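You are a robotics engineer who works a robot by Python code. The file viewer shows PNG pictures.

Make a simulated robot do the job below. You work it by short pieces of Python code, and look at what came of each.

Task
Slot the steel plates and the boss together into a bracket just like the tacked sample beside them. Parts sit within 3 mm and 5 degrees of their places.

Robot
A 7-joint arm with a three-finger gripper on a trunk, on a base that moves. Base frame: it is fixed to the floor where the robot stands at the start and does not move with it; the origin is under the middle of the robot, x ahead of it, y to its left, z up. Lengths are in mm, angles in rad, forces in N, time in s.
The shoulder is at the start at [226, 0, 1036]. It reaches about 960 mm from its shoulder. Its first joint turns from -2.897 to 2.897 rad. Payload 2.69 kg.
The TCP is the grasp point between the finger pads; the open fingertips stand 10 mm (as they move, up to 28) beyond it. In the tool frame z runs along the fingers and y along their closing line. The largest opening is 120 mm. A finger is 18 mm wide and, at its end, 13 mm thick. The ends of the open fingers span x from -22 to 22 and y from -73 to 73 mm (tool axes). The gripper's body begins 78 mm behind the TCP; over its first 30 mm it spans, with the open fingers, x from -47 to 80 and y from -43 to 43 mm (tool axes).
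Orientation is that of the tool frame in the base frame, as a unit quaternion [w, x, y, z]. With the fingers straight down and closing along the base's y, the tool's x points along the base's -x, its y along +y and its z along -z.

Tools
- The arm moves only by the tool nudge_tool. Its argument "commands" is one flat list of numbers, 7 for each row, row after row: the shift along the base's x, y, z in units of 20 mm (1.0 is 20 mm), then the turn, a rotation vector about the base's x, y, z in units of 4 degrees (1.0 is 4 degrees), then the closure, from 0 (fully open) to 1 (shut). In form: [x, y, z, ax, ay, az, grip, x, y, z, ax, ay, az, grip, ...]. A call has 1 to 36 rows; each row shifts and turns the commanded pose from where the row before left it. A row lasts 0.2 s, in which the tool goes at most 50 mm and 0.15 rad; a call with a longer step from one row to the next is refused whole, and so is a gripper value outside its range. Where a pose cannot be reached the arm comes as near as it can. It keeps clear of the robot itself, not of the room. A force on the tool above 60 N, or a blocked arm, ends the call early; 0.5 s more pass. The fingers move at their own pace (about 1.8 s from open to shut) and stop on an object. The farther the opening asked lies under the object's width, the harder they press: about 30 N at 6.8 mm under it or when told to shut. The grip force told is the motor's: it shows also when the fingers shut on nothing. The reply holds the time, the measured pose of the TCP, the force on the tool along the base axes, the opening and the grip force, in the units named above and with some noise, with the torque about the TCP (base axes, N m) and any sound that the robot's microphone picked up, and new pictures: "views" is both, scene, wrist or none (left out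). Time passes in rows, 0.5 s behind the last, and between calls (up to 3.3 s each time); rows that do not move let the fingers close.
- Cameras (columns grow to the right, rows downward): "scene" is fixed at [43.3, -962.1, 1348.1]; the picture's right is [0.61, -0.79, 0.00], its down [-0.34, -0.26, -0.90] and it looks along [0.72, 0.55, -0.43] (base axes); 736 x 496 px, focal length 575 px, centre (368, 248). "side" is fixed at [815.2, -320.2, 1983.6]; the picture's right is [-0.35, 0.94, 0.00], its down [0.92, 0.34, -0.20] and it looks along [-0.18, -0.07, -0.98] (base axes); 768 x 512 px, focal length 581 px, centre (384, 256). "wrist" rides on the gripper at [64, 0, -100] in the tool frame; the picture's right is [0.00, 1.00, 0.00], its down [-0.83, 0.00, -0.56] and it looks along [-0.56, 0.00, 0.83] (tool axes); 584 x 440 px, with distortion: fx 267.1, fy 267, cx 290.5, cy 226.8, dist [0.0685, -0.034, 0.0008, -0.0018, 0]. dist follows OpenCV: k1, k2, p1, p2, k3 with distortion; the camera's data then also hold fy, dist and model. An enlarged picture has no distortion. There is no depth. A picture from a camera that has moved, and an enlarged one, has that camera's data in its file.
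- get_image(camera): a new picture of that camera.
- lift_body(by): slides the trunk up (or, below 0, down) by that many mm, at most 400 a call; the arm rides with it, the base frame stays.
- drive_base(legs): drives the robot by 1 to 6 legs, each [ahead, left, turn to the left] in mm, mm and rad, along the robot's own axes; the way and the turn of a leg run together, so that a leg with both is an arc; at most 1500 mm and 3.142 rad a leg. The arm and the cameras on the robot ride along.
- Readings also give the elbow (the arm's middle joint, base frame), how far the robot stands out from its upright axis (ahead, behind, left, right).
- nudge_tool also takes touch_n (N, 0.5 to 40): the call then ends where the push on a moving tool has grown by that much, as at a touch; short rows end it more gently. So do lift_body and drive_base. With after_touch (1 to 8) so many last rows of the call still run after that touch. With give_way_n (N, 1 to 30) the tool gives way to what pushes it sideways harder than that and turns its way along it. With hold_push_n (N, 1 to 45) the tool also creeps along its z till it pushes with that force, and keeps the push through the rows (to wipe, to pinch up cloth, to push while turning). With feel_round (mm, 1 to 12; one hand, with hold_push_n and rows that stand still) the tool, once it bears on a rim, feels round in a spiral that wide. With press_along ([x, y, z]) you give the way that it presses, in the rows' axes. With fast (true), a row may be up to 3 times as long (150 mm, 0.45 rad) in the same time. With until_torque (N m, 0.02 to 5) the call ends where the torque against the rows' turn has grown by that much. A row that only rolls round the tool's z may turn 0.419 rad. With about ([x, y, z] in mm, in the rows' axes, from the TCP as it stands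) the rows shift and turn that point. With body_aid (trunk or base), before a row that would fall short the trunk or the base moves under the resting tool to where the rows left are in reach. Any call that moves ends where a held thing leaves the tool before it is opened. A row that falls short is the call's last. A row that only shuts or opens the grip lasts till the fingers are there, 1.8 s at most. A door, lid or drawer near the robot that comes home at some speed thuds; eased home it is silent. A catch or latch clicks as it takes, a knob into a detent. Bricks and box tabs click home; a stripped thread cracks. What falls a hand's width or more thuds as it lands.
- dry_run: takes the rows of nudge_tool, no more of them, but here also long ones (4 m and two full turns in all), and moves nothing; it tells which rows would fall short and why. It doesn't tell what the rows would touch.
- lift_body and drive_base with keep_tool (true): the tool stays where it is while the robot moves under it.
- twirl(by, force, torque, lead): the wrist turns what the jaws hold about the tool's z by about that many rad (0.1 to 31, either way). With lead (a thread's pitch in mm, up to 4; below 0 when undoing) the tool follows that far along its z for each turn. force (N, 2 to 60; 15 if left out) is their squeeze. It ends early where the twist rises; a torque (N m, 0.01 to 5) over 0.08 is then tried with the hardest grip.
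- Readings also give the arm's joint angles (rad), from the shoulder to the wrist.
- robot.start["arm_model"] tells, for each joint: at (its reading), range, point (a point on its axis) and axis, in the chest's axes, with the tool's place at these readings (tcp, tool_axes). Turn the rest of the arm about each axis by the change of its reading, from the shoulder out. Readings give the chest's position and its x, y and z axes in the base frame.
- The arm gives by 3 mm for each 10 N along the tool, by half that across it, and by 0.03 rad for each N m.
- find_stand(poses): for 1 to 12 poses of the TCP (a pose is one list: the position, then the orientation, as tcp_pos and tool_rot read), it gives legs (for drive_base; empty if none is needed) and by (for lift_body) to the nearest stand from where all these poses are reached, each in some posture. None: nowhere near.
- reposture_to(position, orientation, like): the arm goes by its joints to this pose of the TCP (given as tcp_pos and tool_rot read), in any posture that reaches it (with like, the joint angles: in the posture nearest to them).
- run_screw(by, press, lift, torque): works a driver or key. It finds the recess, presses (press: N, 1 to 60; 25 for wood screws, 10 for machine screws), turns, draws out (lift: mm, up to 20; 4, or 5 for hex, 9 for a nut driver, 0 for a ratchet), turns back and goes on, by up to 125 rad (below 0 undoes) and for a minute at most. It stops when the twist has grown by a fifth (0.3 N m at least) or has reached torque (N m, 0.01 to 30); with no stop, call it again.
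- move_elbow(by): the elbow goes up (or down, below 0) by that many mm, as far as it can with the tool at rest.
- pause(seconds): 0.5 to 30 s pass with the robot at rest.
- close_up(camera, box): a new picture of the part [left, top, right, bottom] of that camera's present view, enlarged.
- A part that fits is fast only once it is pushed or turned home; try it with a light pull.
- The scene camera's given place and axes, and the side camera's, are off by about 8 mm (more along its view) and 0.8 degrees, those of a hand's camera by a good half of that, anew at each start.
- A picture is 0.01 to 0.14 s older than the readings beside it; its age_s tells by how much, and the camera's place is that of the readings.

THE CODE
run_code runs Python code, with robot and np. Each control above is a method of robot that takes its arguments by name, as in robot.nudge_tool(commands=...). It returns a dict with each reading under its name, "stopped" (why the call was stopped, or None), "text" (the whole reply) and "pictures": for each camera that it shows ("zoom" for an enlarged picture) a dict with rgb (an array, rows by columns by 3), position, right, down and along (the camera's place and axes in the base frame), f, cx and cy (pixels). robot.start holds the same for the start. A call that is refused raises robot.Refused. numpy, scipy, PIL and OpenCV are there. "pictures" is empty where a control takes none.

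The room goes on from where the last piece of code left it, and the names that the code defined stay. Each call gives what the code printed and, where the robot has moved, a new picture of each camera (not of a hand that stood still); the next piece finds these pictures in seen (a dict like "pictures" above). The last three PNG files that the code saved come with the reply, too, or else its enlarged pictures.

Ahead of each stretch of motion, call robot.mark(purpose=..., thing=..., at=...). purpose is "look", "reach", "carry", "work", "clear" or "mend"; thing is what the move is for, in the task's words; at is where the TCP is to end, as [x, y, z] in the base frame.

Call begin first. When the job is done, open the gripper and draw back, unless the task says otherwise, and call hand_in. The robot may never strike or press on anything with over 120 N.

Request:
begin()

```text
The code runs in /workdir/runs/start0.
time: 0.0
tcp_pos: [531.4, 77.9, 1107.8]
tool_rot: [0.0, 0.0, 1.0, 0.0]
contact_force: [0.2, 0.5, -0.4]
moment: [-0.01, 0.04, 0.0]
width: 120.2
grip_force: 0.0
joint angles: [-1.37, 1.916, 0.862, 2.026, 0.895, 1.984, 2.211]
elbow: [318.1, 318.5, 1178.1]
trunk travel left (down, up): [-613.0, 0.0]
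robot x, y, heading: [-1.5, 1.0, 0.005]
stands out: [583.0, 306.0, 390.0, 306.0]
chest position: [126.1, 0.2, 1037.3]
chest axes: [[1.0, 0.0, 0.0], [0.0, 1.0, 0.0], [0.0, 0.0, 1.0]]
at 0 s; pictures: scene, wrist, side
```

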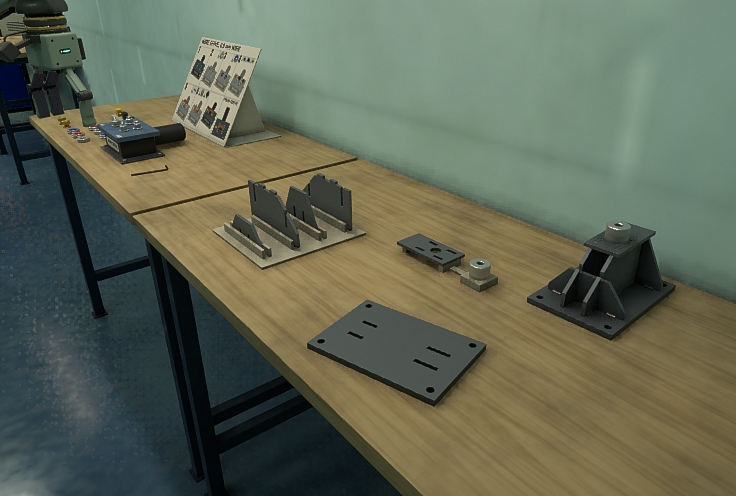

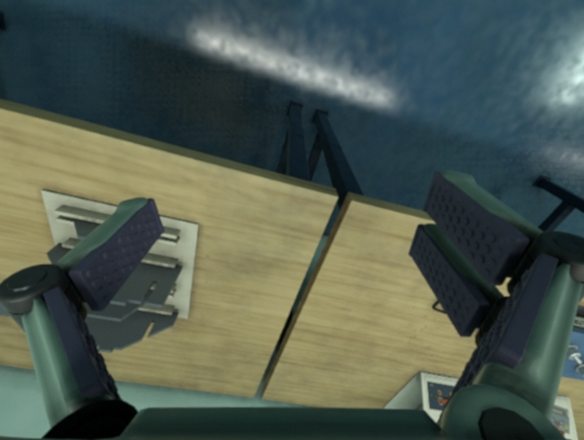

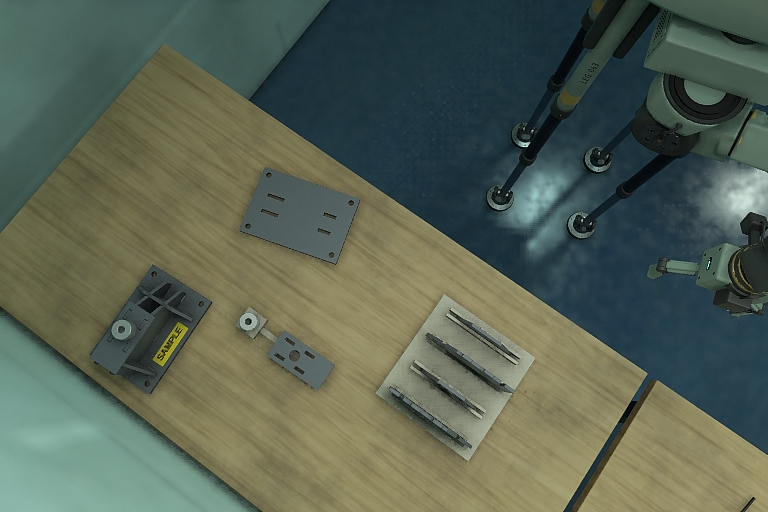

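```python
import numpy as np, cv2, os
from PIL import Image
print(os.getcwd())
print({k:(v if k!='pictures' else list(v.keys())) for k,v in robot.start.items()})
for k,p in robot.start['pictures'].items():
    print(k,{a:b for a,b in p.items() if a!='rgb'})
def save(p,name):
    Image.fromarray(p['rgb'] if isinstance(p,dict) else p).save(name)
Z={}
def cu(cam,box,name):
    r=robot.close_up(camera=cam,box=box)
    p=r['pictures']['zoom']; Z[name]=p; save(p,name+'.png')
    print(name,p['rgb'].shape,{a:b for a,b in p.items() if a!='rgb'})
    return p
cu('scene',[515,205,690,345],'sc_sample')
cu('side',[75,255,225,400],'sd_sample')
cu('scene',[205,160,375,280],'sc_rack')
```

```text
/workdir/runs/start0
{'stopped': None, 'text': 'time: 0.0\ntcp_pos: [531.4, 77.9, 1107.8]\ntool_rot: [0.0, 0.0, 1.0, 0.0]\ncontact_force: [0.2, 0.5, -0.4]\nmoment: [-0.01, 0.04, 0.0]\nwidth: 120.2\ngrip_force: 0.0\njoint angles: [-1.37, 1.916, 0.862, 2.026, 0.895, 1.984, 2.211]\nelbow: [318.1, 318.5, 1178.1]\ntrunk travel left (down, up): [-613.0, 0.0]\nrobot x, y, heading: [-1.5, 1.0, 0.005]\nstands out: [583.0, 306.0, 390.0, 306.0]\nchest position: [126.1, 0.2, 1037.3]\nchest axes: [[1.0, 0.0, 0.0], [0.0, 1.0, 0.0], [0.0, 0.0, 1.0]]', 'time': 0.0, 'tcp_pos': [531.4, 77.9, 1107.8], 'tool_rot': [0.0, 0.0, 1.0, 0.0], 'contact_force': [0.2, 0.5, -0.4], 'moment': [-0.01, 0.04, 0.0], 'width': 120.2, 'grip_force': 0.0, 'joint angles': [-1.37, 1.916, 0.862, 2.026, 0.895, 1.984, 2.211], 'elbow': [318.1, 318.5, 1178.1], 'trunk travel left (down, up)': [-613.0, 0.0], 'robot x, y, heading': [-1.5, 1.0, 0.005], 'stands out': [583.0, 306.0, 390.0, 306.0], 'chest position': [126.1, 0.2, 1037.3], 'chest axes': [[1.0, 0.0, 0.0], [0.0, 1.0, 0.0], [0.0, 0.0, 1.0]], 'pictures': ['scene', 'wrist', 'side'], 'arm_model':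 {'at': [-1.37043, 1.9155, 0.86307, 2.02563, 0.89588, 1.98357, 2.21098], 'range': [[-2.86234, 2.86234], [-1.15192, 2.16421], [-2.56563, 2.56563], [0.03491, 2.56563], [-2.86234, 2.86234], [-2.00713, 2.00713], [-3.00197, 3.00197]], 'point': [[100.0, 0.0, 100.0], [100.0, 0.0, 0.0], [120.2, 99.6, 36.5], [192.2, 319.1, 143.3], [272.0, 258.0, 209.7], [406.0, 78.3, 307.9], [406.0, 78.3, 237.9]], 'axis': [[0.0, 0.0, -1.0], [0.98, -0.199, 0.0], [0.1873, 0.9223, 0.338], [0.6882, 0.1223, -0.7151], [0.5474, -0.7344, 0.4012], [0.8018, 0.5976, 0.0], [0.0, -0.0001, -1.0]], 'slides': [False, False, False, False, False, False, False], 'tcp': [406.0, 78.2, 72.5], 'tool_axes': [[-1.0, -0.0003, 0.0], [-0.0003, 1.0, -0.0001], [0.0, -0.0001, -1.0]]}}
scene {'position': array([  43.3, -962.1, 1348.1]), 'right': array([ 0.6077, -0.7942,  0.    ]), 'down': array([-0.3447, -0.2637, -0.9009]), 'along': array([ 0.7155,  0.5474, -0.434 ]), 'f': 575.0, 'cx': 368.0, 'cy': 248.0, 'age_s': 0.085}
wrist {'position': array([ 467.7,   77.4, 1208.7]), 'right': array([-4.7e-03,  1.0e+00,  1.0e-04]), 'down': array([0.8312, 0.0038, 0.5559]), 'along': array([ 0.5559,  0.0027, -0.8312]), 'f': 267.1, 'cx': 290.5, 'cy': 226.8, 'fy': 267.0, 'dist': array([ 0.0685, -0.034 ,  0.0008, -0.0018,  0.    ]), 'model': 'radial', 'age_s': 0.047}
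side {'position': array([ 815.2, -320.2, 1983.6]), 'right': array([-0.3484,  0.9373,  0.    ]), 'down': array([ 0.919 ,  0.3416, -0.1969]), 'along': array([-0.1846, -0.0686, -0.9804]), 'f': 581.1, 'cx': 384.0, 'cy': 256.0, 'age_s': 0.107}
sc_sample (496, 736, 3) {'position': array([  43.3, -962.1, 1348.1]), 'right': array([ 0.6077, -0.7942,  0.    ]), 'down': array([-0.3447, -0.2637, -0.9009]), 'along': array([ 0.7155,  0.5474, -0.434 ]), 'f': 2037.0, 'cx': -462.8, 'cy': 152.3, 'age_s': 0.085}
sd_sample (512, 768, 3) {'position': array([ 815.2, -320.2, 1983.6]), 'right': array([-0.3484,  0.9373,  0.    ]), 'down': array([ 0.919 ,  0.3416, -0.1969]), 'along': array([-0.1846, -0.0686, -0.9804]), 'f': 2052.0, 'cx': 1210.3, 'cy': 3.5, 'age_s': 0.107}
sc_rack (496, 736, 3) {'position': array([  43.3, -962.1, 1348.1]), 'right': array([ 0.6077, -0.7942,  0.    ]), 'down': array([-0.3447, -0.2637, -0.9009]), 'along': array([ 0.7155,  0.5474, -0.434 ]), 'f': 2376.5, 'cx': 690.4, 'cy': 363.7, 'age_s': 0.085}
at 0 s; pictures: sc_sample.png, sd_sample.png, sc_rack.png
```

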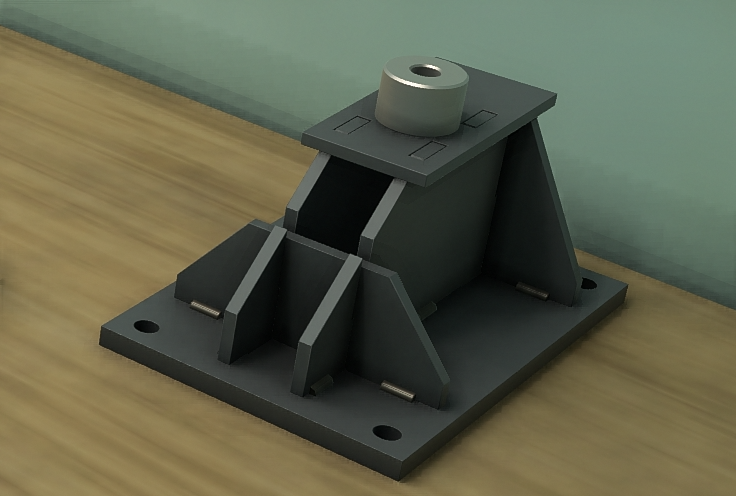

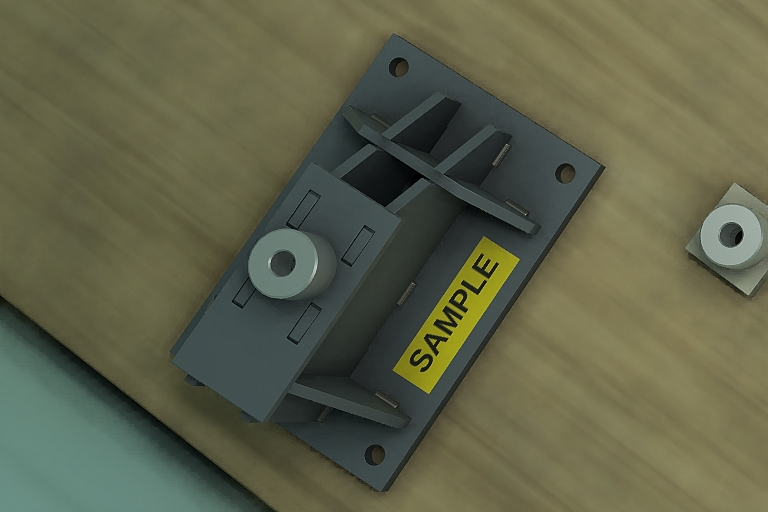

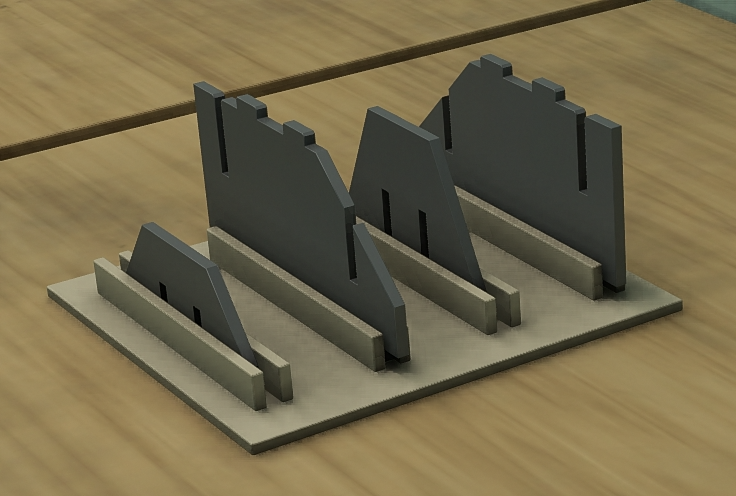

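```python
cu('side',[365,285,545,470],'sd_rack')
cu('side',[230,160,370,270],'sd_base')
cu('side',[225,295,345,400],'sd_top')
```

```text
sd_rack (512, 768, 3) {'position': array([ 815.2, -320.2, 1983.6]), 'right': array([-0.3484,  0.9373,  0.    ]), 'down': array([ 0.919 ,  0.3416, -0.1969]), 'along': array([-0.1846, -0.0686, -0.9804]), 'f': 1608.3, 'cx': 187.5, 'cy': -80.3, 'age_s': 0.107}
sd_base (512, 768, 3) {'position': array([ 815.2, -320.2, 1983.6]), 'right': array([-0.3484,  0.9373,  0.    ]), 'down': array([ 0.919 ,  0.3416, -0.1969]), 'along': array([-0.1846, -0.0686, -0.9804]), 'f': 2704.9, 'cx': 775.0, 'cy': 446.8, 'age_s': 0.107}
sd_top (512, 768, 3) {'position': array([ 815.2, -320.2, 1983.6]), 'right': array([-0.3484,  0.9373,  0.    ]), 'down': array([ 0.919 ,  0.3416, -0.1969]), 'along': array([-0.1846, -0.0686, -0.9804]), 'f': 2833.7, 'cx': 866.7, 'cy': -190.2, 'age_s': 0.107}
at 0 s; pictures: sd_rack.png, sd_base.png, sd_top.png
```

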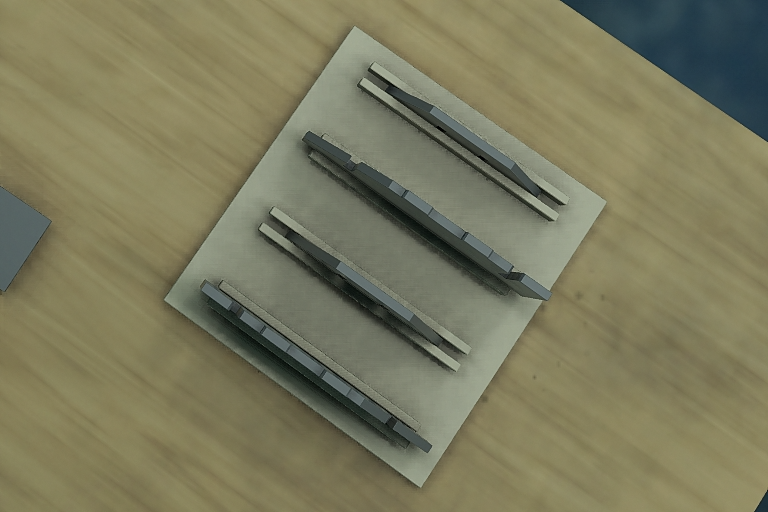

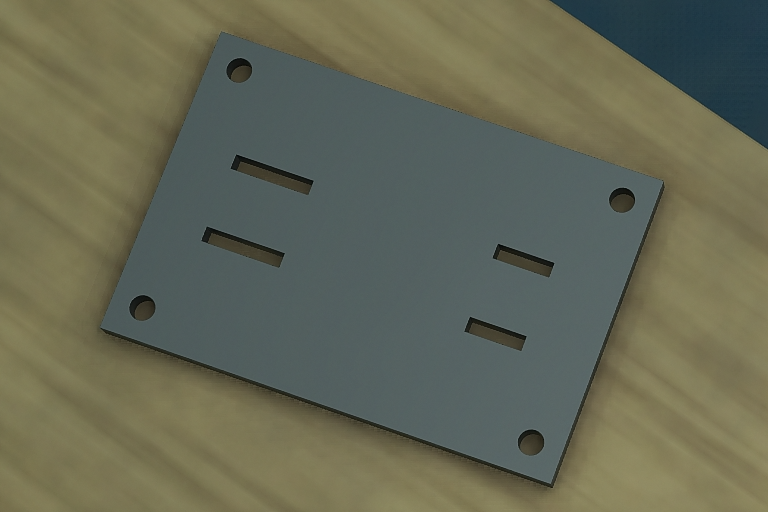

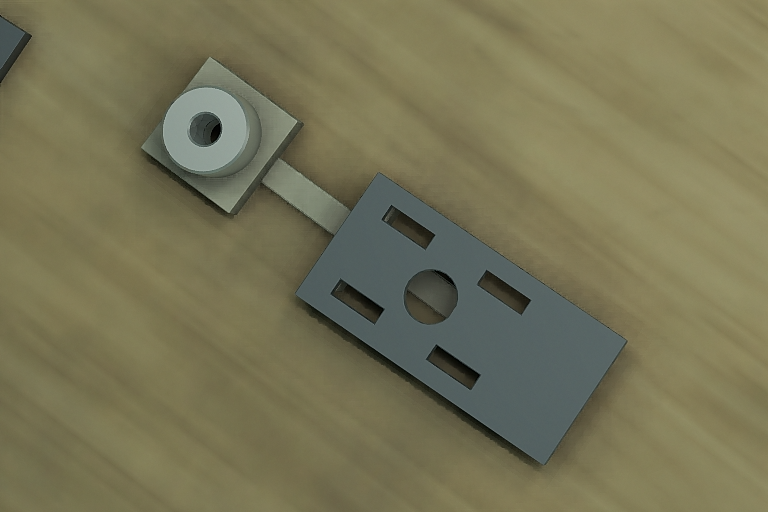

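```python
cu('scene',[295,290,500,415],'sc_base')
cu('scene',[385,220,510,305],'sc_top')
cu('scene',[155,25,295,155],'sc_card')
```

```text
sc_base (496, 736, 3) {'position': array([  43.3, -962.1, 1348.1]), 'right': array([ 0.6077, -0.7942,  0.    ]), 'down': array([-0.3447, -0.2637, -0.9009]), 'along': array([ 0.7155,  0.5474, -0.434 ]), 'f': 2064.3, 'cx': 262.1, 'cy': -127.2, 'age_s': 0.085}
sc_top (496, 736, 3) {'position': array([  43.3, -962.1, 1348.1]), 'right': array([ 0.6077, -0.7942,  0.    ]), 'down': array([-0.3447, -0.2637, -0.9009]), 'along': array([ 0.7155,  0.5474, -0.434 ]), 'f': 3355.1, 'cx': -95.9, 'cy': 163.4, 'age_s': 0.085}
sc_card (496, 736, 3) {'position': array([  43.3, -962.1, 1348.1]), 'right': array([ 0.6077, -0.7942,  0.    ]), 'down': array([-0.3447, -0.2637, -0.9009]), 'along': array([ 0.7155,  0.5474, -0.434 ]), 'f': 2193.7, 'cx': 913.6, 'cy': 850.8, 'age_s': 0.085}
at 0 s; pictures: sc_base.png, sc_top.png, sc_card.png
```

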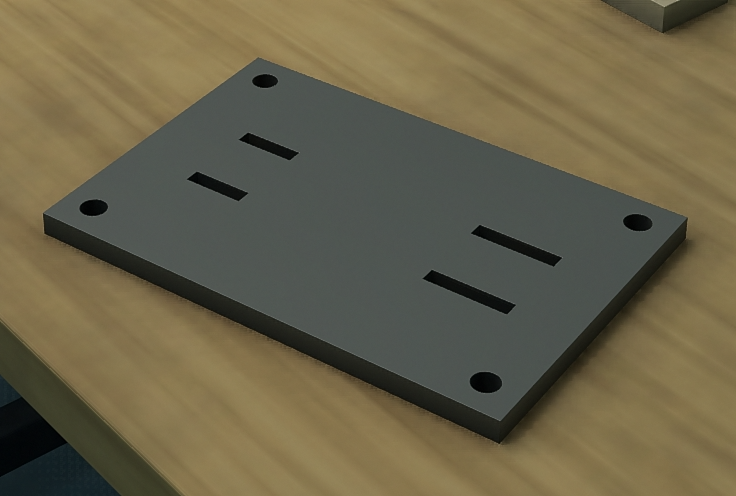

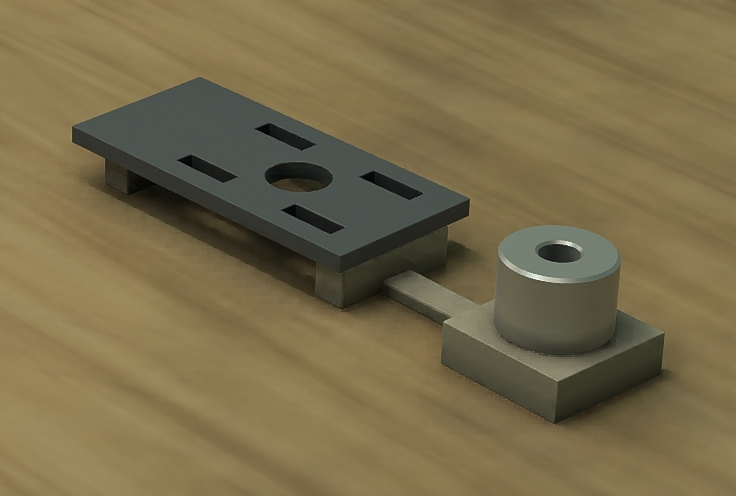

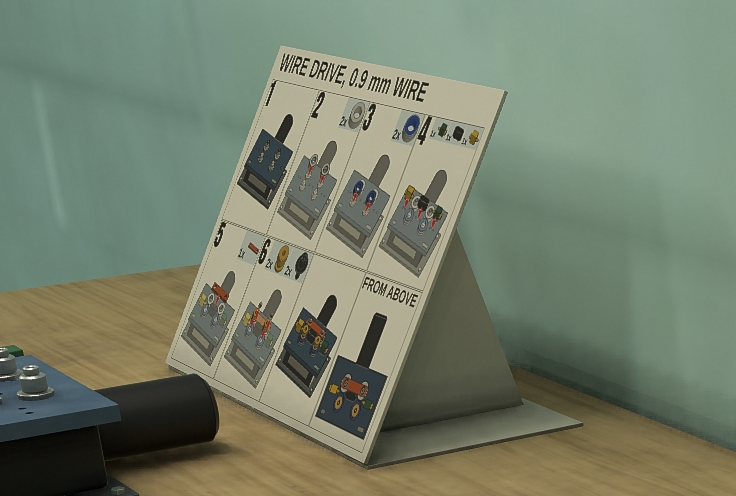

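```python
from scipy.spatial.transform import Rotation as Rot
from scipy.optimize import least_squares
SIZE={'scene':(736,496),'side':(768,512),'wrist':(584,440)}
def camd(p): return {k:v for k,v in p.items() if k!='rgb'}
def mosaic(cam,box,s=6,n=1):
    W,H=SIZE[cam]; w,h=W/s,H/s
    l,t,r,b=box
    out=np.zeros((int((b-t)*s),int((r-l)*s),3),np.float32); wt=np.zeros(out.shape[:2],np.float32)
    nx=max(1,int(np.ceil((r-l-4)/(w-4)))); ny=max(1,int(np.ceil((b-t-4)/(h-4))))
    xs=np.linspace(l,r-w,nx) if nx>1 else [(l+r-w)/2]; ys=np.linspace(t,b-h,ny) if ny>1 else [(t+b-h)/2]
    base=robot.start['pictures'][cam]
    F=base['f']*s; CX=(base['cx']-l)*s; CY=(base['cy']-t)*s
    for x in xs:
        for y in ys:
            x=min(max(x,0),W-w); y=min(max(y,0),H-h)
            for i in range(n):
                p=robot.close_up(camera=cam,box=[float(x),float(y),float(x+w),float(y+h)])['pictures']['zoom']
                k=F/p['f']
                M=np.array([[k,0,CX-k*p['cx']+0.5*k-0.5],[0,k,CY-k*p['cy']+0.5*k-0.5]])
                im=cv2.warpAffine(p['rgb'].astype(np.float32),M,out.shape[1::-1],flags=cv2.INTER_CUBIC,borderMode=cv2.BORDER_REPLICATE)
                m=np.zeros((H,W),np.float32); m[1:-1,1:-1]=1
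                m=cv2.warpAffine(m,M,out.shape[1::-1],flags=cv2.INTER_NEAREST)
                out+=im*m[...,None]; wt+=m
    out=np.clip(out/np.maximum(wt,1e-6)[...,None],0,255).astype(np.uint8)
    d=camd(p); d.update(f=F,cx=CX,cy=CY,rgb=out,cam=cam)
    return d
def bright(im,g=0.6):
    return (255*(im/255.)**g).astype(np.uint8)
M={}
M['sc_rack']=mosaic('scene',[205,165,375,275])
M['sd_rack']=mosaic('side',[370,288,542,465])
M['sc_sample']=mosaic('scene',[520,212,682,345])
M['sd_sample']=mosaic('side',[85,260,218,398])
M['sc_base']=mosaic('scene',[300,294,494,410])
M['sd_base']=mosaic('side',[234,162,366,270])
M['sc_top']=mosaic('scene',[390,226,505,298])
M['sd_top']=mosaic('side',[230,302,342,394])
for k,v in M.items(): print(k,v['rgb'].shape,v['f'],v['cx'],v['cy'])
for k in ['sd_rack','sc_sample','sc_rack']: save(bright(M[k]['rgb']),'m_'+k+'.png')
```

```text
sc_rack (660, 1020, 3) 3450.0 978.0 498.0
sd_rack (1062, 1032, 3) 3486.6000000000004 84.0 -192.0
sc_sample (798, 972, 3) 3450.0 -912.0 216.0
sd_sample (828, 798, 3) 3486.6000000000004 1794.0 -24.0
sc_base (696, 1164, 3) 3450.0 408.0 -276.0
sd_base (648, 792, 3) 3486.6000000000004 900.0 564.0
sc_top (432, 690, 3) 3450.0 -132.0 132.0
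sd_top (552, 672, 3) 3486.6000000000004 924.0 -276.0
at 0 s; pictures: m_sd_rack.png, m_sc_sample.png, m_sc_rack.png
```

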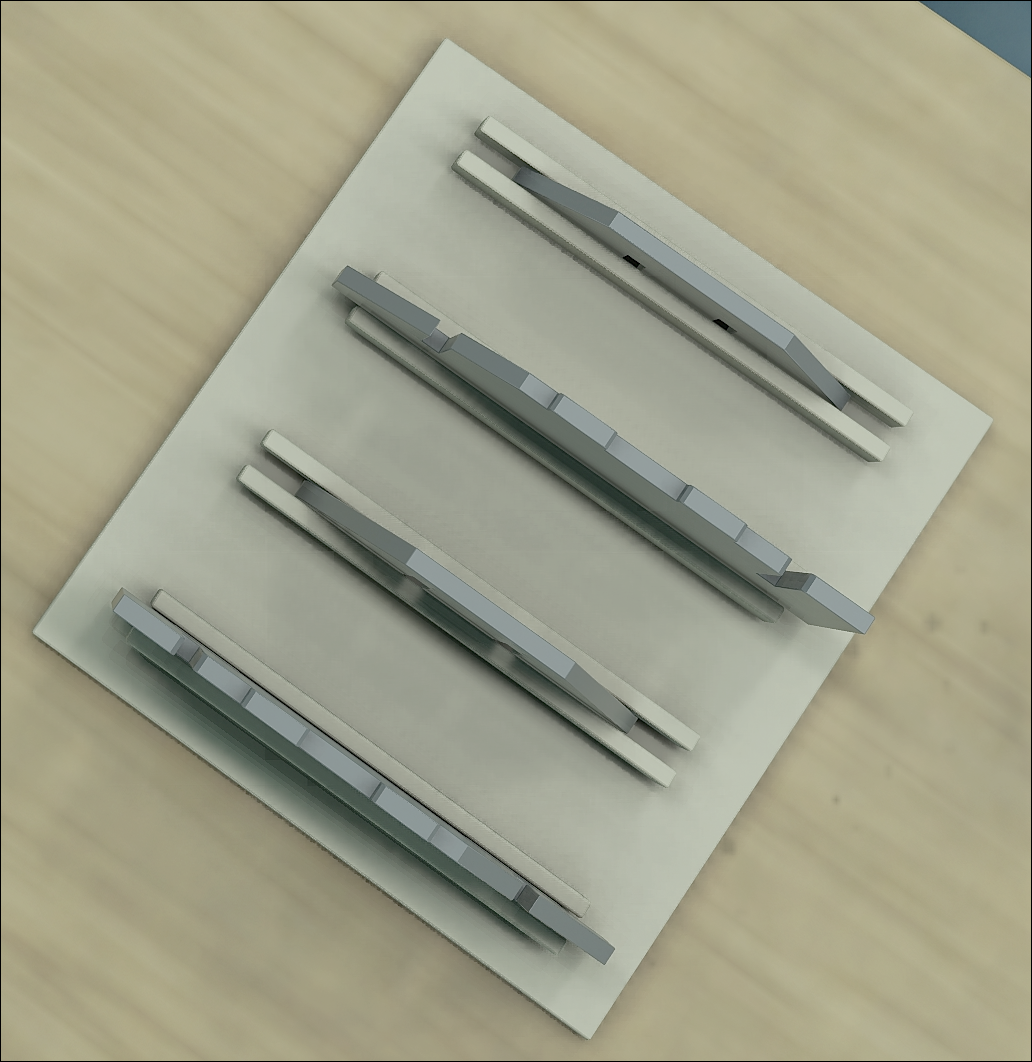

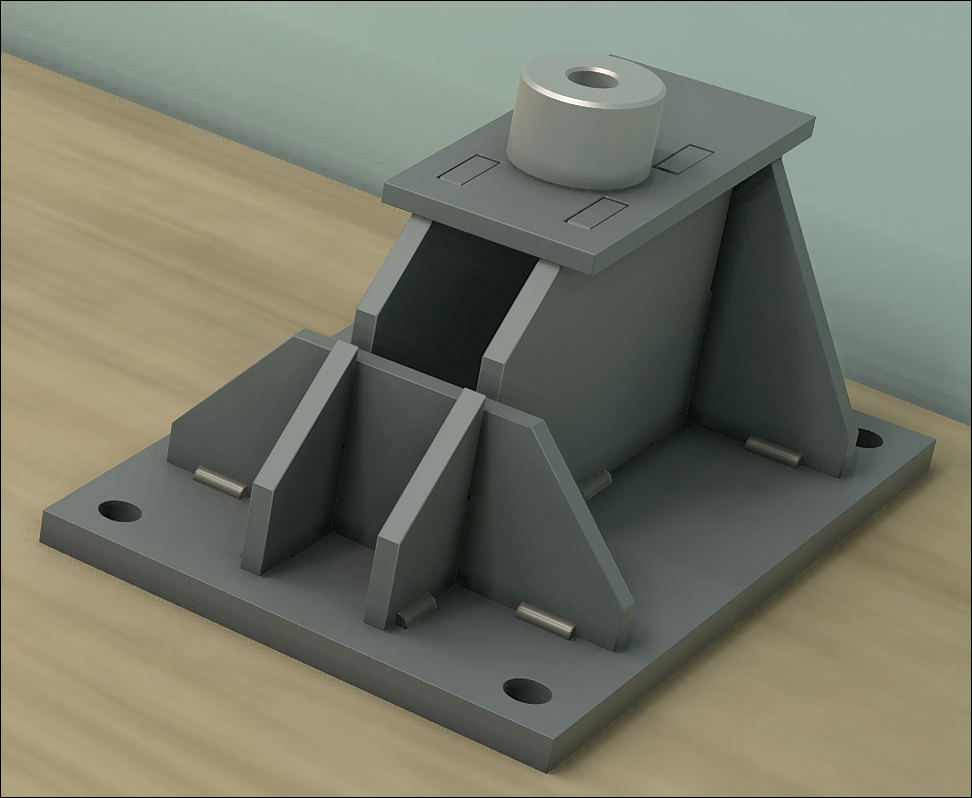

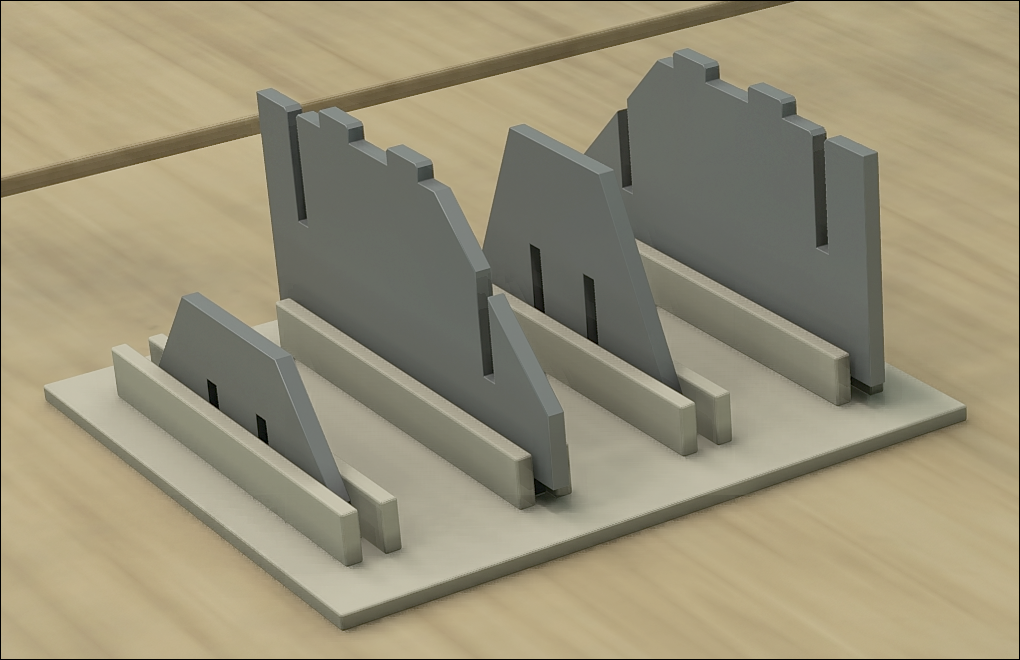

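```python
for k in ['sc_base','sd_base','sd_sample']: save(bright(M[k]['rgb']),'m_'+k+'.png')
```

```text
at 0 s; pictures: m_sc_base.png, m_sd_base.png, m_sd_sample.png
```

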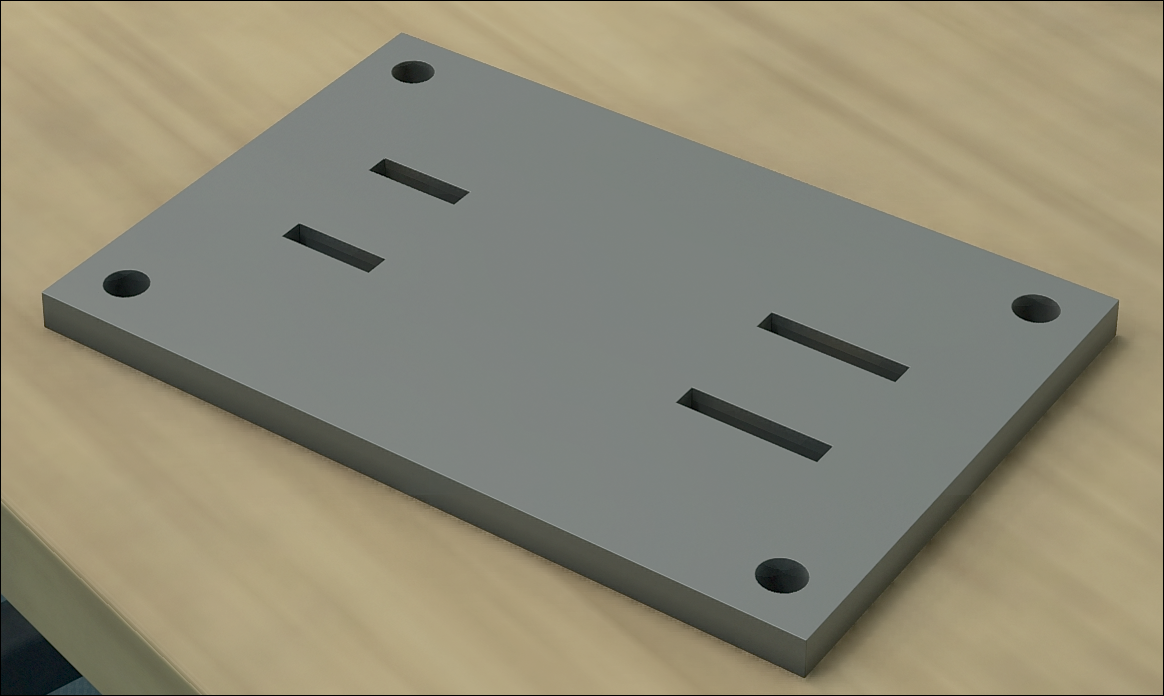

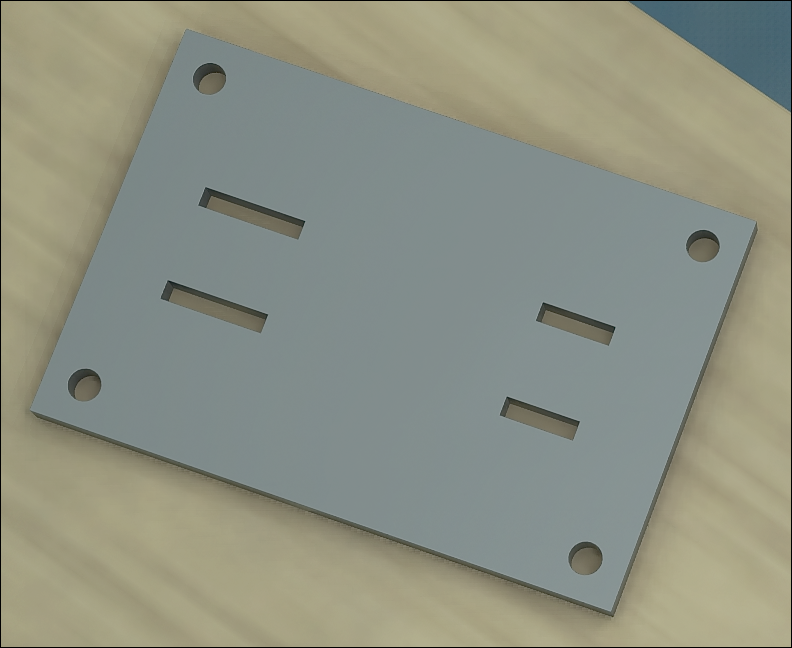

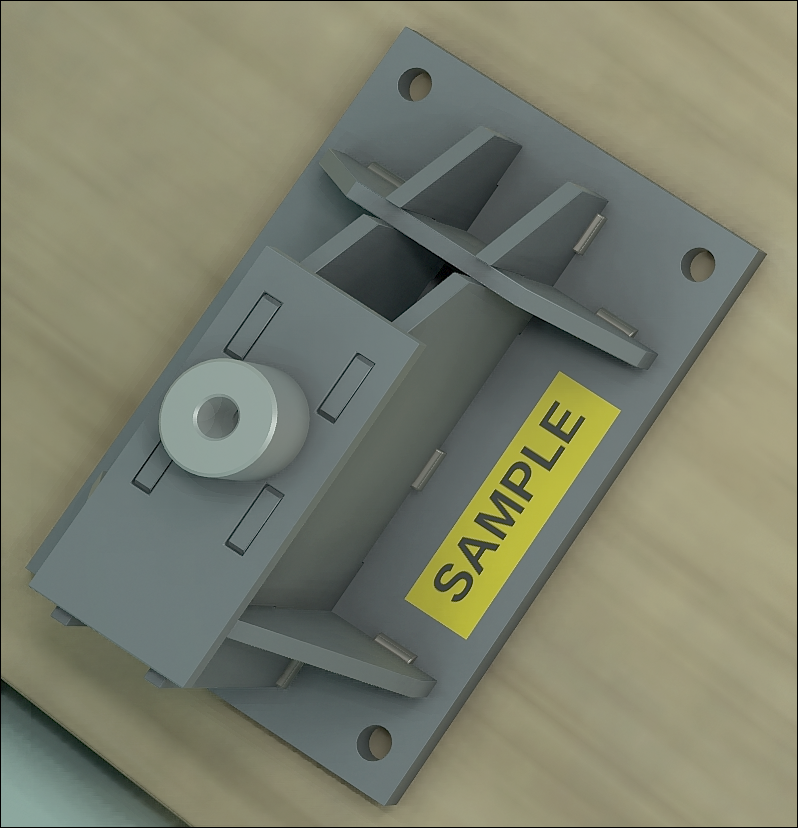

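```python
M['sd_grip']=mosaic('side',[635,205,768,325])
for k in ['sc_top','sd_top','sd_grip']: save(bright(M[k]['rgb']),'m_'+k+'.png')
```

```text
at 0 s; pictures: m_sc_top.png, m_sd_top.png, m_sd_grip.png
```

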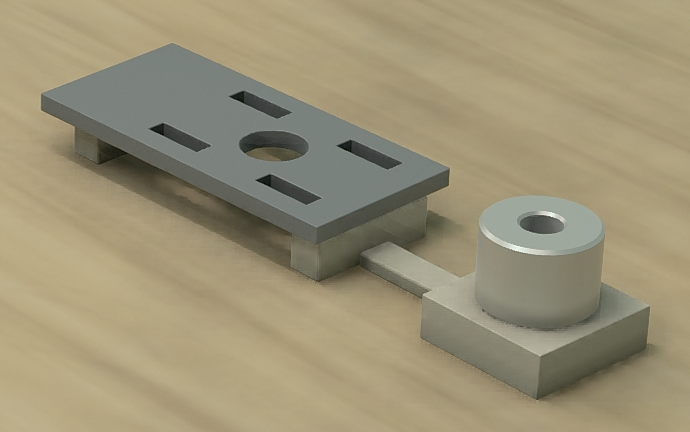

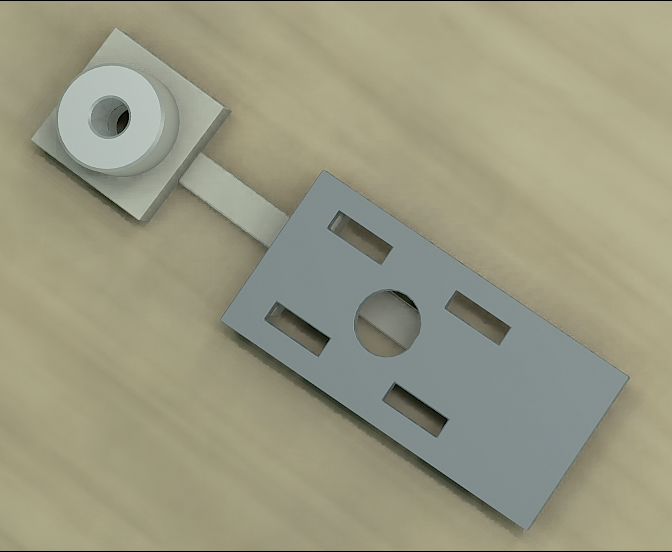

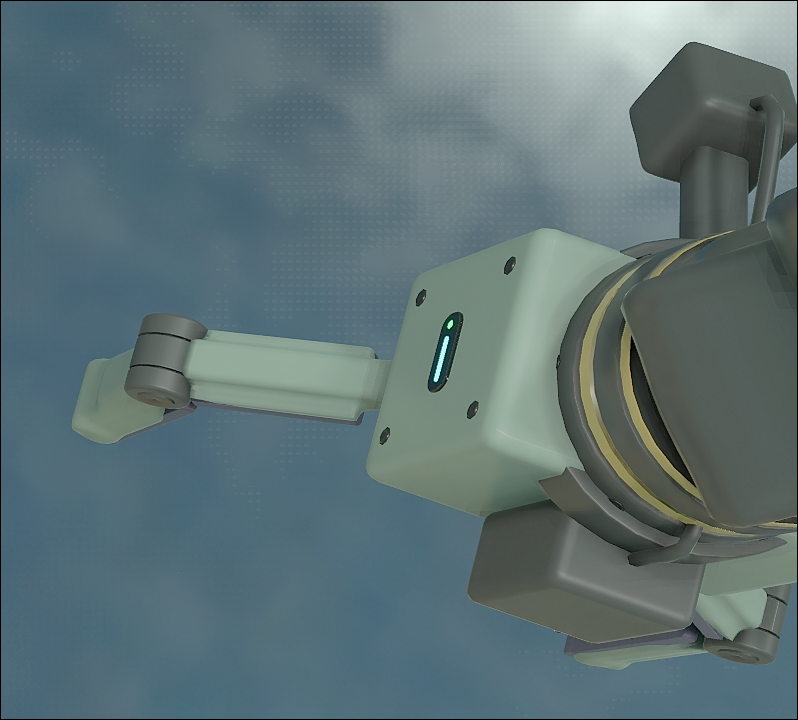

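```python
def camRt(p,corr=None):
    R=np.array([p['right'],p['down'],p['along']],float)
    u,s,vt=np.linalg.svd(R); R=u@vt
    c=np.array(p['position'],float)
    if corr is not None:
        R=R@Rot.from_rotvec(corr[3:6]).as_matrix().T; c=c+corr[:3]
    return R,c
CORR={'scene':np.zeros(6),'side':np.zeros(6)}
def getRt(p,corr=None):
    if 'Rt' in p: return p['Rt']
    return camRt(p,CORR.get(p.get('cam')) if corr is None else corr)
def proj(p,X,corr=None):
    R,c=getRt(p,corr); Y=(np.atleast_2d(X)-c)@R.T
    return np.c_[Y[:,0]/Y[:,2]*p['f']+p['cx'],Y[:,1]/Y[:,2]*p['f']+p['cy']]
def ray(p,uv,corr=None):
    R,c=getRt(p,corr); d=R.T@np.array([(uv[0]-p['cx'])/p['f'],(uv[1]-p['cy'])/p['f'],1]); return c,d/np.linalg.norm(d)
def tri(obs):
    A=np.zeros((3,3));b=np.zeros(3)
    for p,uv in obs:
        c,d=ray(p,uv); P=np.eye(3)-np.outer(d,d); A+=P; b+=P@c
    X=np.linalg.solve(A,b); return X
def onplane(p,uv,n,x0):
    c,d=ray(p,uv); n=np.array(n,float); return c+d*((np.array(x0)-c)@n)/(d@n)
def onz(p,uv,z): return onplane(p,uv,[0,0,1],[0,0,z])
PT={
'bA':('base',(402,33),(612,611)),'bB':('base',(1119,300),(31,410)),'bC':('base',(807,640),(187,29)),'bD':('base',(42,292),(757,221)),
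'h1':('base',(413,72),(585.5,558)),'h2':('base',(1036,308.5),(84.5,385)),'h3':('base',(782,576),(209.5,78.5)),'h4':('base',(126.5,283.5),(703,246)),
's1':('base',(909,368),(161,298.5)),'s2':('base',(817,462),(205.5,187.5)),'s3':('base',(385,158.5),(573.5,440)),'s4':('base',(282,236.5),(615.5,327)),
'r1':('rack',(342,616),(446,39)),'r2':('rack',(44,387),(993,419)),'r3':('rack',(966,407),(34,632)),
'w1a':('rack',(257,92),(874,617)),'w2a':('rack',(877,152),(114,611)),
'c1a':('rack',(182,296),(793,336)),'c1b':('rack',(289,353),(609,226)),
'c2a':('rack',(510,128),(576,662)),'c2b':('rack',(612,169),(406,564)),
't1':('top',(41,94),(629,377)),'t2':('top',(172,43),(526,530)),'t3':('top',(450,168),(222,320)),'t4':('top',(317,228),(325,170)),
'k1':('top',(540,357),(116,28)),'k2':('top',(650,306),(32,139)),'k3':('top',(422,294),(229,107)),
'sa':('sample',(43,510),(759,248)),'sb':('sample',(553,739),(405,27)),'sc':('sample',(936,439),(27,569)),
'sd':('sample',(384,183),(419,343)),'se':('sample',(595,255),(269,246)),'sf':('sample',(816,117),(29,585)),
'boss':('top',(541,222),(110,117)),
}
def triall():
    out={}
    for k,(g,a,b) in PT.items():
        X=tri([(M['sc_'+g],a),(M['sd_'+g],b)]); out[k]=X
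    return out
def res(x):
    CORR['scene']=x[:6]*[1,1,1,.001,.001,.001]; CORR['side']=x[6:12]*[1,1,1,.001,.001,.001]
    T=triall(); r=[]
    for k,(g,a,b) in PT.items():
        r+=list((proj(M['sc_'+g],T[k])[0]-a)/0.7)+list((proj(M['sd_'+g],T[k])[0]-b)/0.7)
    for grp in (['bA','bB','bC','bD','h1','h2','h3','h4','s1','s2','s3','s4','sa','sb','sc'],['r1','r2','r3'],['t1','t2','t3','t4'],['sd','se','sf']):
        z=np.array([T[k][2] for k in grp]); r+=list((z-z.mean())/0.3)
    r+=list(x[:3]/6)+list(x[3:6]/9)+list(x[6:9]/6)+list(x[9:12]/9)
    return np.array(r)
s=least_squares(res,np.zeros(12),loss='soft_l1'); res(s.x); print(np.round(s.x,2))
T=triall()
for k,(g,a,b) in PT.items(): print(k,np.round(T[k],1),np.round(proj(M['sc_'+g],T[k])[0]-a,1),np.round(proj(M['sd_'+g],T[k])[0]-b,1))
d=lambda a,b:round(np.linalg.norm(T[a]-T[b]),2)
print(d('bA','bB'),d('bC','bD'),d('bB','bC'),d('bA','bD'),d('sa','sb'),d('sb','sc'),d('t1','t2'),d('t2','t3'),d('h1','h2'),d('h2','h3'))
```

```text
[ 3.16  1.4  -6.67  5.63 18.62 -0.48 -3.16 -1.4   6.67 -0.96 -5.9  -1.17]
bA [ 655. -484.  868.] [-0.8  0. ] [-0.6  0.2]
bB [ 658.7 -688.9  868.1] [-0.7  0.1] [-0.5  0.1]
bC [ 518.3 -691.3  868.1] [-0.7  0.1] [-0.4  0.1]
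bD [ 514.6 -486.4  868.2] [-0.3  0. ] [-0.2  0.1]
h1 [ 641.4 -498.3  868.2] [ 0.2 -0. ] [ 0.2 -0.1]
h2 [ 644.6 -675.3  868.2] [ 0.3 -0. ] [ 0.2 -0. ]
h3 [ 531.8 -677.2  868.2] [ 0.2 -0. ] [ 0.1 -0. ]
h4 [ 528.8 -500.1  868.2] [ 0.3 -0. ] [ 0.2 -0.1]
s1 [ 608.3 -663.   868. ] [ 0.4 -0. ] [ 0.3 -0. ]
s2 [ 567.6 -663.8  868.2] [ 0.3 -0. ] [ 0.2 -0. ]
s3 [ 605.8 -516.6  868. ] [-0.3  0. ] [-0.2  0.1]
s4 [ 565.  -517.4  868.1] [ 0.4 -0. ] [ 0.2 -0.1]
r1 [ 637.6 -264.3  863.2] [-0. -0.] [-0.  0.]
r2 [692.1 -61.1 863. ] [-0.2 -0. ] [-0.2  0.1]
r3 [ 860.1 -324.3  862.9] [-0.4  0. ] [-0.4  0.1]
w1a [767.7 -97.3 953.2] [-0.2 -0. ] [-0.2  0.1]
w2a [ 842.5 -304.3  953.5] [ 0.1 -0. ] [ 0.1 -0. ]
c1a [ 694.7 -137.4  914.2] [0.8 0.1] [ 0.7 -0.4]
c1b [ 682.5 -200.8  915. ] [1.1 0.1] [ 1.  -0.5]
c2a [ 809.7 -172.9  943.7] [-0.7 -0. ] [-0.7  0.3]
c2b [ 800.3 -228.4  944.3] [0.5 0. ] [ 0.6 -0.2]
t1 [ 837.1 -414.5  877.8] [-0.  0.] [-0.  0.]
t2 [ 891.7 -427.4  878. ] [ 0.6 -0.1] [ 0.6 -0.2]
t3 [ 865.3 -541.2  878. ] [-0.7  0.1] [-0.6  0.1]
t4 [ 810.5 -528.6  877.8] [-0.6  0.1] [-0.5  0.1]
k1 [ 791.7 -609.7  871.8] [ 0.3 -0. ] [ 0.3 -0. ]
k2 [ 833.9 -621.2  872. ] [-0.4  0.1] [-0.3  0.1]
k3 [ 802.9 -566.5  871.9] [-2.5  0.3] [-2.2  0.4]
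sa [ 807.6 -683.5  868.5] [-0.1  0. ] [-0.1  0. ]
sb [ 781.1 -821.3  868.2] [ 0.8 -0.2] [ 0.6 -0. ]
sc [ 982.4 -861.1  868. ] [-0.3  0.1] [-0.3 -0. ]
sd [ 868.9 -738.8  954.9] [ 0.9 -0.2] [ 0.8 -0. ]
se [ 858.2 -793.3  954.9] [-0.6  0.2] [-0.5  0. ]
sf [ 973.1 -816.6  954.9] [ 0.5 -0.1] [0.4 0. ]
boss [ 818.5 -594.2  896.6] [ 0.5 -0.1] [ 0.5 -0.1]
204.93 204.97 140.37 140.44 140.29 205.24 56.13 116.8 177.06 112.77
at 0 s; pictures: none, as the robot has not moved
```

```python
def rectify(p,O,U,V,ur,vr,s=5,grid=10,g=0.6):
    us=np.arange(ur[0],ur[1],1/s)+0.5/s; vs=np.arange(vr[1],vr[0],-1/s)-0.5/s
    uu,vv=np.meshgrid(us,vs); X=np.array(O)+uu[...,None]*np.array(U)+vv[...,None]*np.array(V)
    q=proj(p,X.reshape(-1,3)).reshape(*uu.shape,2)-0.5
    im=cv2.remap(bright(p['rgb'],g),q[...,0].astype(np.float32),q[...,1].astype(np.float32),cv2.INTER_CUBIC)
    if grid:
        o=im.copy()
        for u in np.arange(np.ceil(ur[0]/grid)*grid,ur[1],grid):
            x=int(round((u-ur[0])*s)); cv2.line(o,(x,0),(x,o.shape[0]),(255,255,0),1); cv2.putText(im,str(int(u)),(x+1,10),0,0.35,(255,0,0),1); cv2.putText(o,str(int(u)),(x+1,10),0,0.35,(255,0,0),1)
        for v in np.arange(np.ceil(vr[0]/grid)*grid,vr[1],grid):
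            y=int(round((vr[1]-v)*s)); cv2.line(o,(0,y),(o.shape[1],y),(255,255,0),1); cv2.putText(im,str(int(v)),(1,y-1),0,0.35,(255,0,0),1); cv2.putText(o,str(int(v)),(1,y-1),0,0.35,(255,0,0),1)
        im=cv2.addWeighted(im,0.75,o,0.25,0)
    return im
ru=(T['r2']-T['r1']); ru[2]=0; ru/=np.linalg.norm(ru); rv=np.array([ru[1],-ru[0],0]); ez=np.array([0,0,1.])
print(ru,np.degrees(np.arctan2(ru[1],ru[0])))
O=T['r1'].copy()
for k in ['w1a','w2a','c1a','c1b','c2a','c2b','r3','r2']: print(k,np.round([(T[k]-O)@ru,(T[k]-O)@rv,(T[k]-O)[2]],1))
save(rectify(M['sc_rack'],O+rv*((T['w1a']-O)@rv),-ru,ez,(-210,0),(-5,105)),'r1.png')
save(rectify(M['sc_rack'],O+rv*((T['w2a']-O)@rv-6),-ru,ez,(-210,0),(-5,105)),'r2.png')
a=rectify(M['sc_rack'],O+rv*((T['c1a']-O)@rv),-ru,ez,(-200,-10),(-5,65))
b=rectify(M['sc_rack'],O+rv*((T['c2a']-O)@rv),-ru,ez,(-200,-10),(-5,95))
save(np.vstack([a,b]),'r3.png')
```

```text
[0.25932648 0.96578972 0.        ] 74.96989836800186
w1a [195.   82.3  90. ]
w2a [ 14.5 208.3  90.3]
c1a [137.3  22.3  51. ]
c1b [73.  27.  51.8]
c2a [132.9 142.6  80.5]
c2b [ 76.9 147.9  81.1]
r3 [-2.000e-01  2.304e+02 -3.000e-01]
r2 [ 2.104e+02 -0.000e+00 -2.000e-01]
at 0 s; pictures: r1.png, r2.png, r3.png
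```

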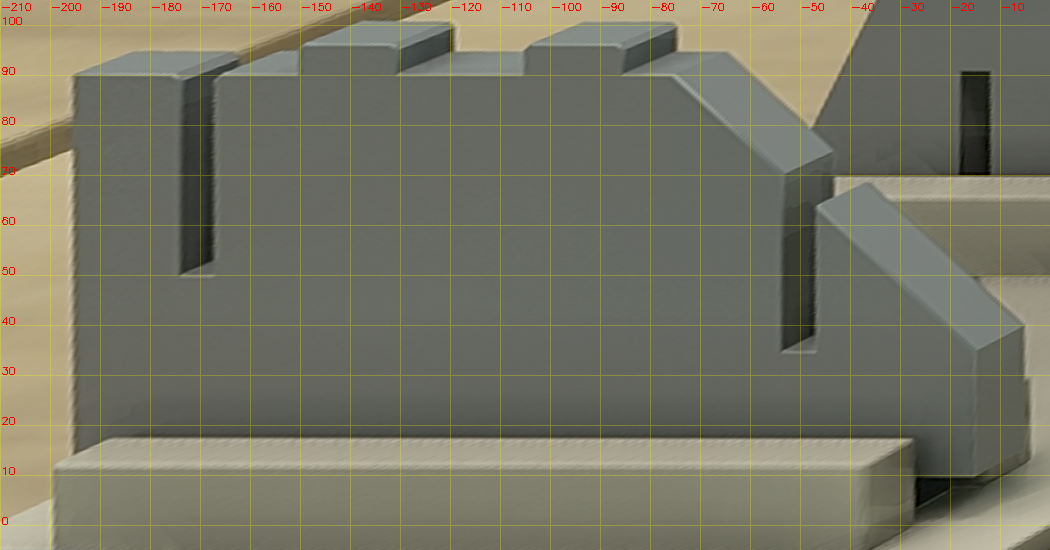

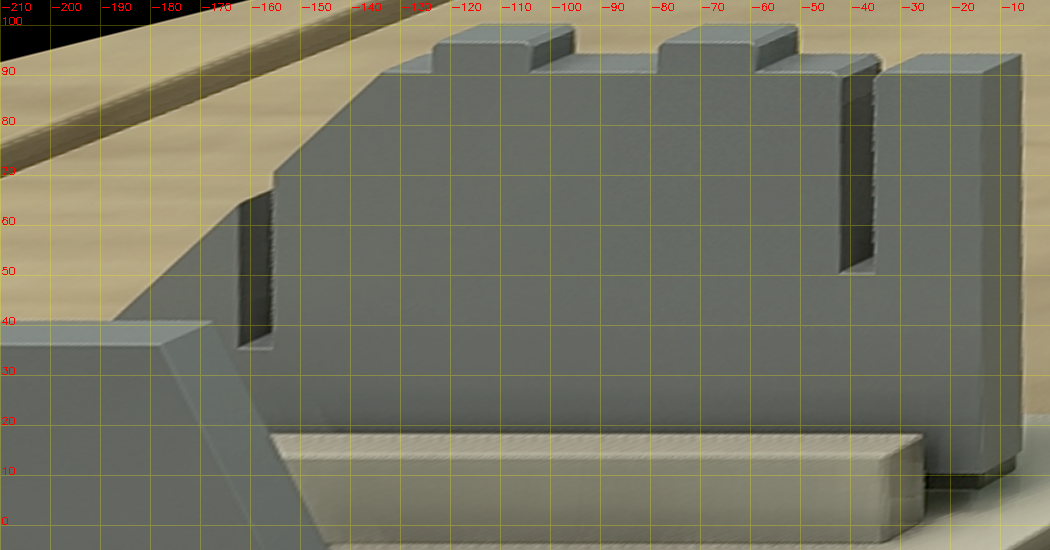

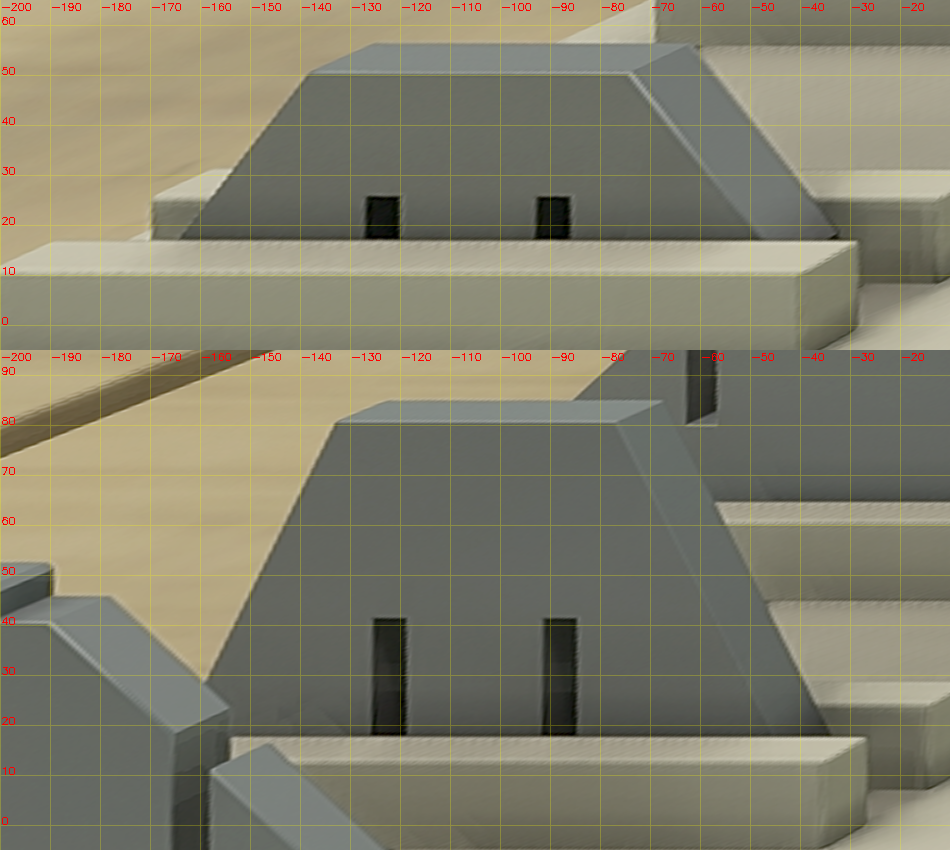

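```python
sO=(T['sa']+T['sc'])/2; sO[2]=868.15
su=T['sb']-T['sc']; su[2]=0; su/=np.linalg.norm(su); sv=np.cross(ez,su)
print(sO,su,np.degrees(np.arctan2(su[1],su[0])))
a=rectify(M['sd_sample'],sO,su,sv,(-110,110),(-75,75),s=6,grid=10)
save(a,'r1.png')
a=rectify(M['sc_sample'],sO,su,sv,(-110,110),(-75,75),s=6,grid=10)
save(a,'r2.png')
bO=(T['bA']+T['bB']+T['bC']+T['bD'])/4; bu=(T['bA']+T['bD']-T['bB']-T['bC']); bu[2]=0; bu/=np.linalg.norm(bu); bv=np.cross(ez,bu)
print(bO,bu,np.degrees(np.arctan2(bu[1],bu[0])))
save(rectify(M['sd_base'],bO,bu,bv,(-110,110),(-75,75),s=6,grid=10),'r3.png')
```

```text
[ 895.018982  -772.3154332  868.15     ] [-0.98096733  0.19417284  0.        ] 168.8035925017906
[ 586.63240257 -587.63529193  868.09772908] [-0.01800628  0.99983787  0.        ] 91.03173958129865
at 0 s; pictures: r1.png, r2.png, r3.png
```

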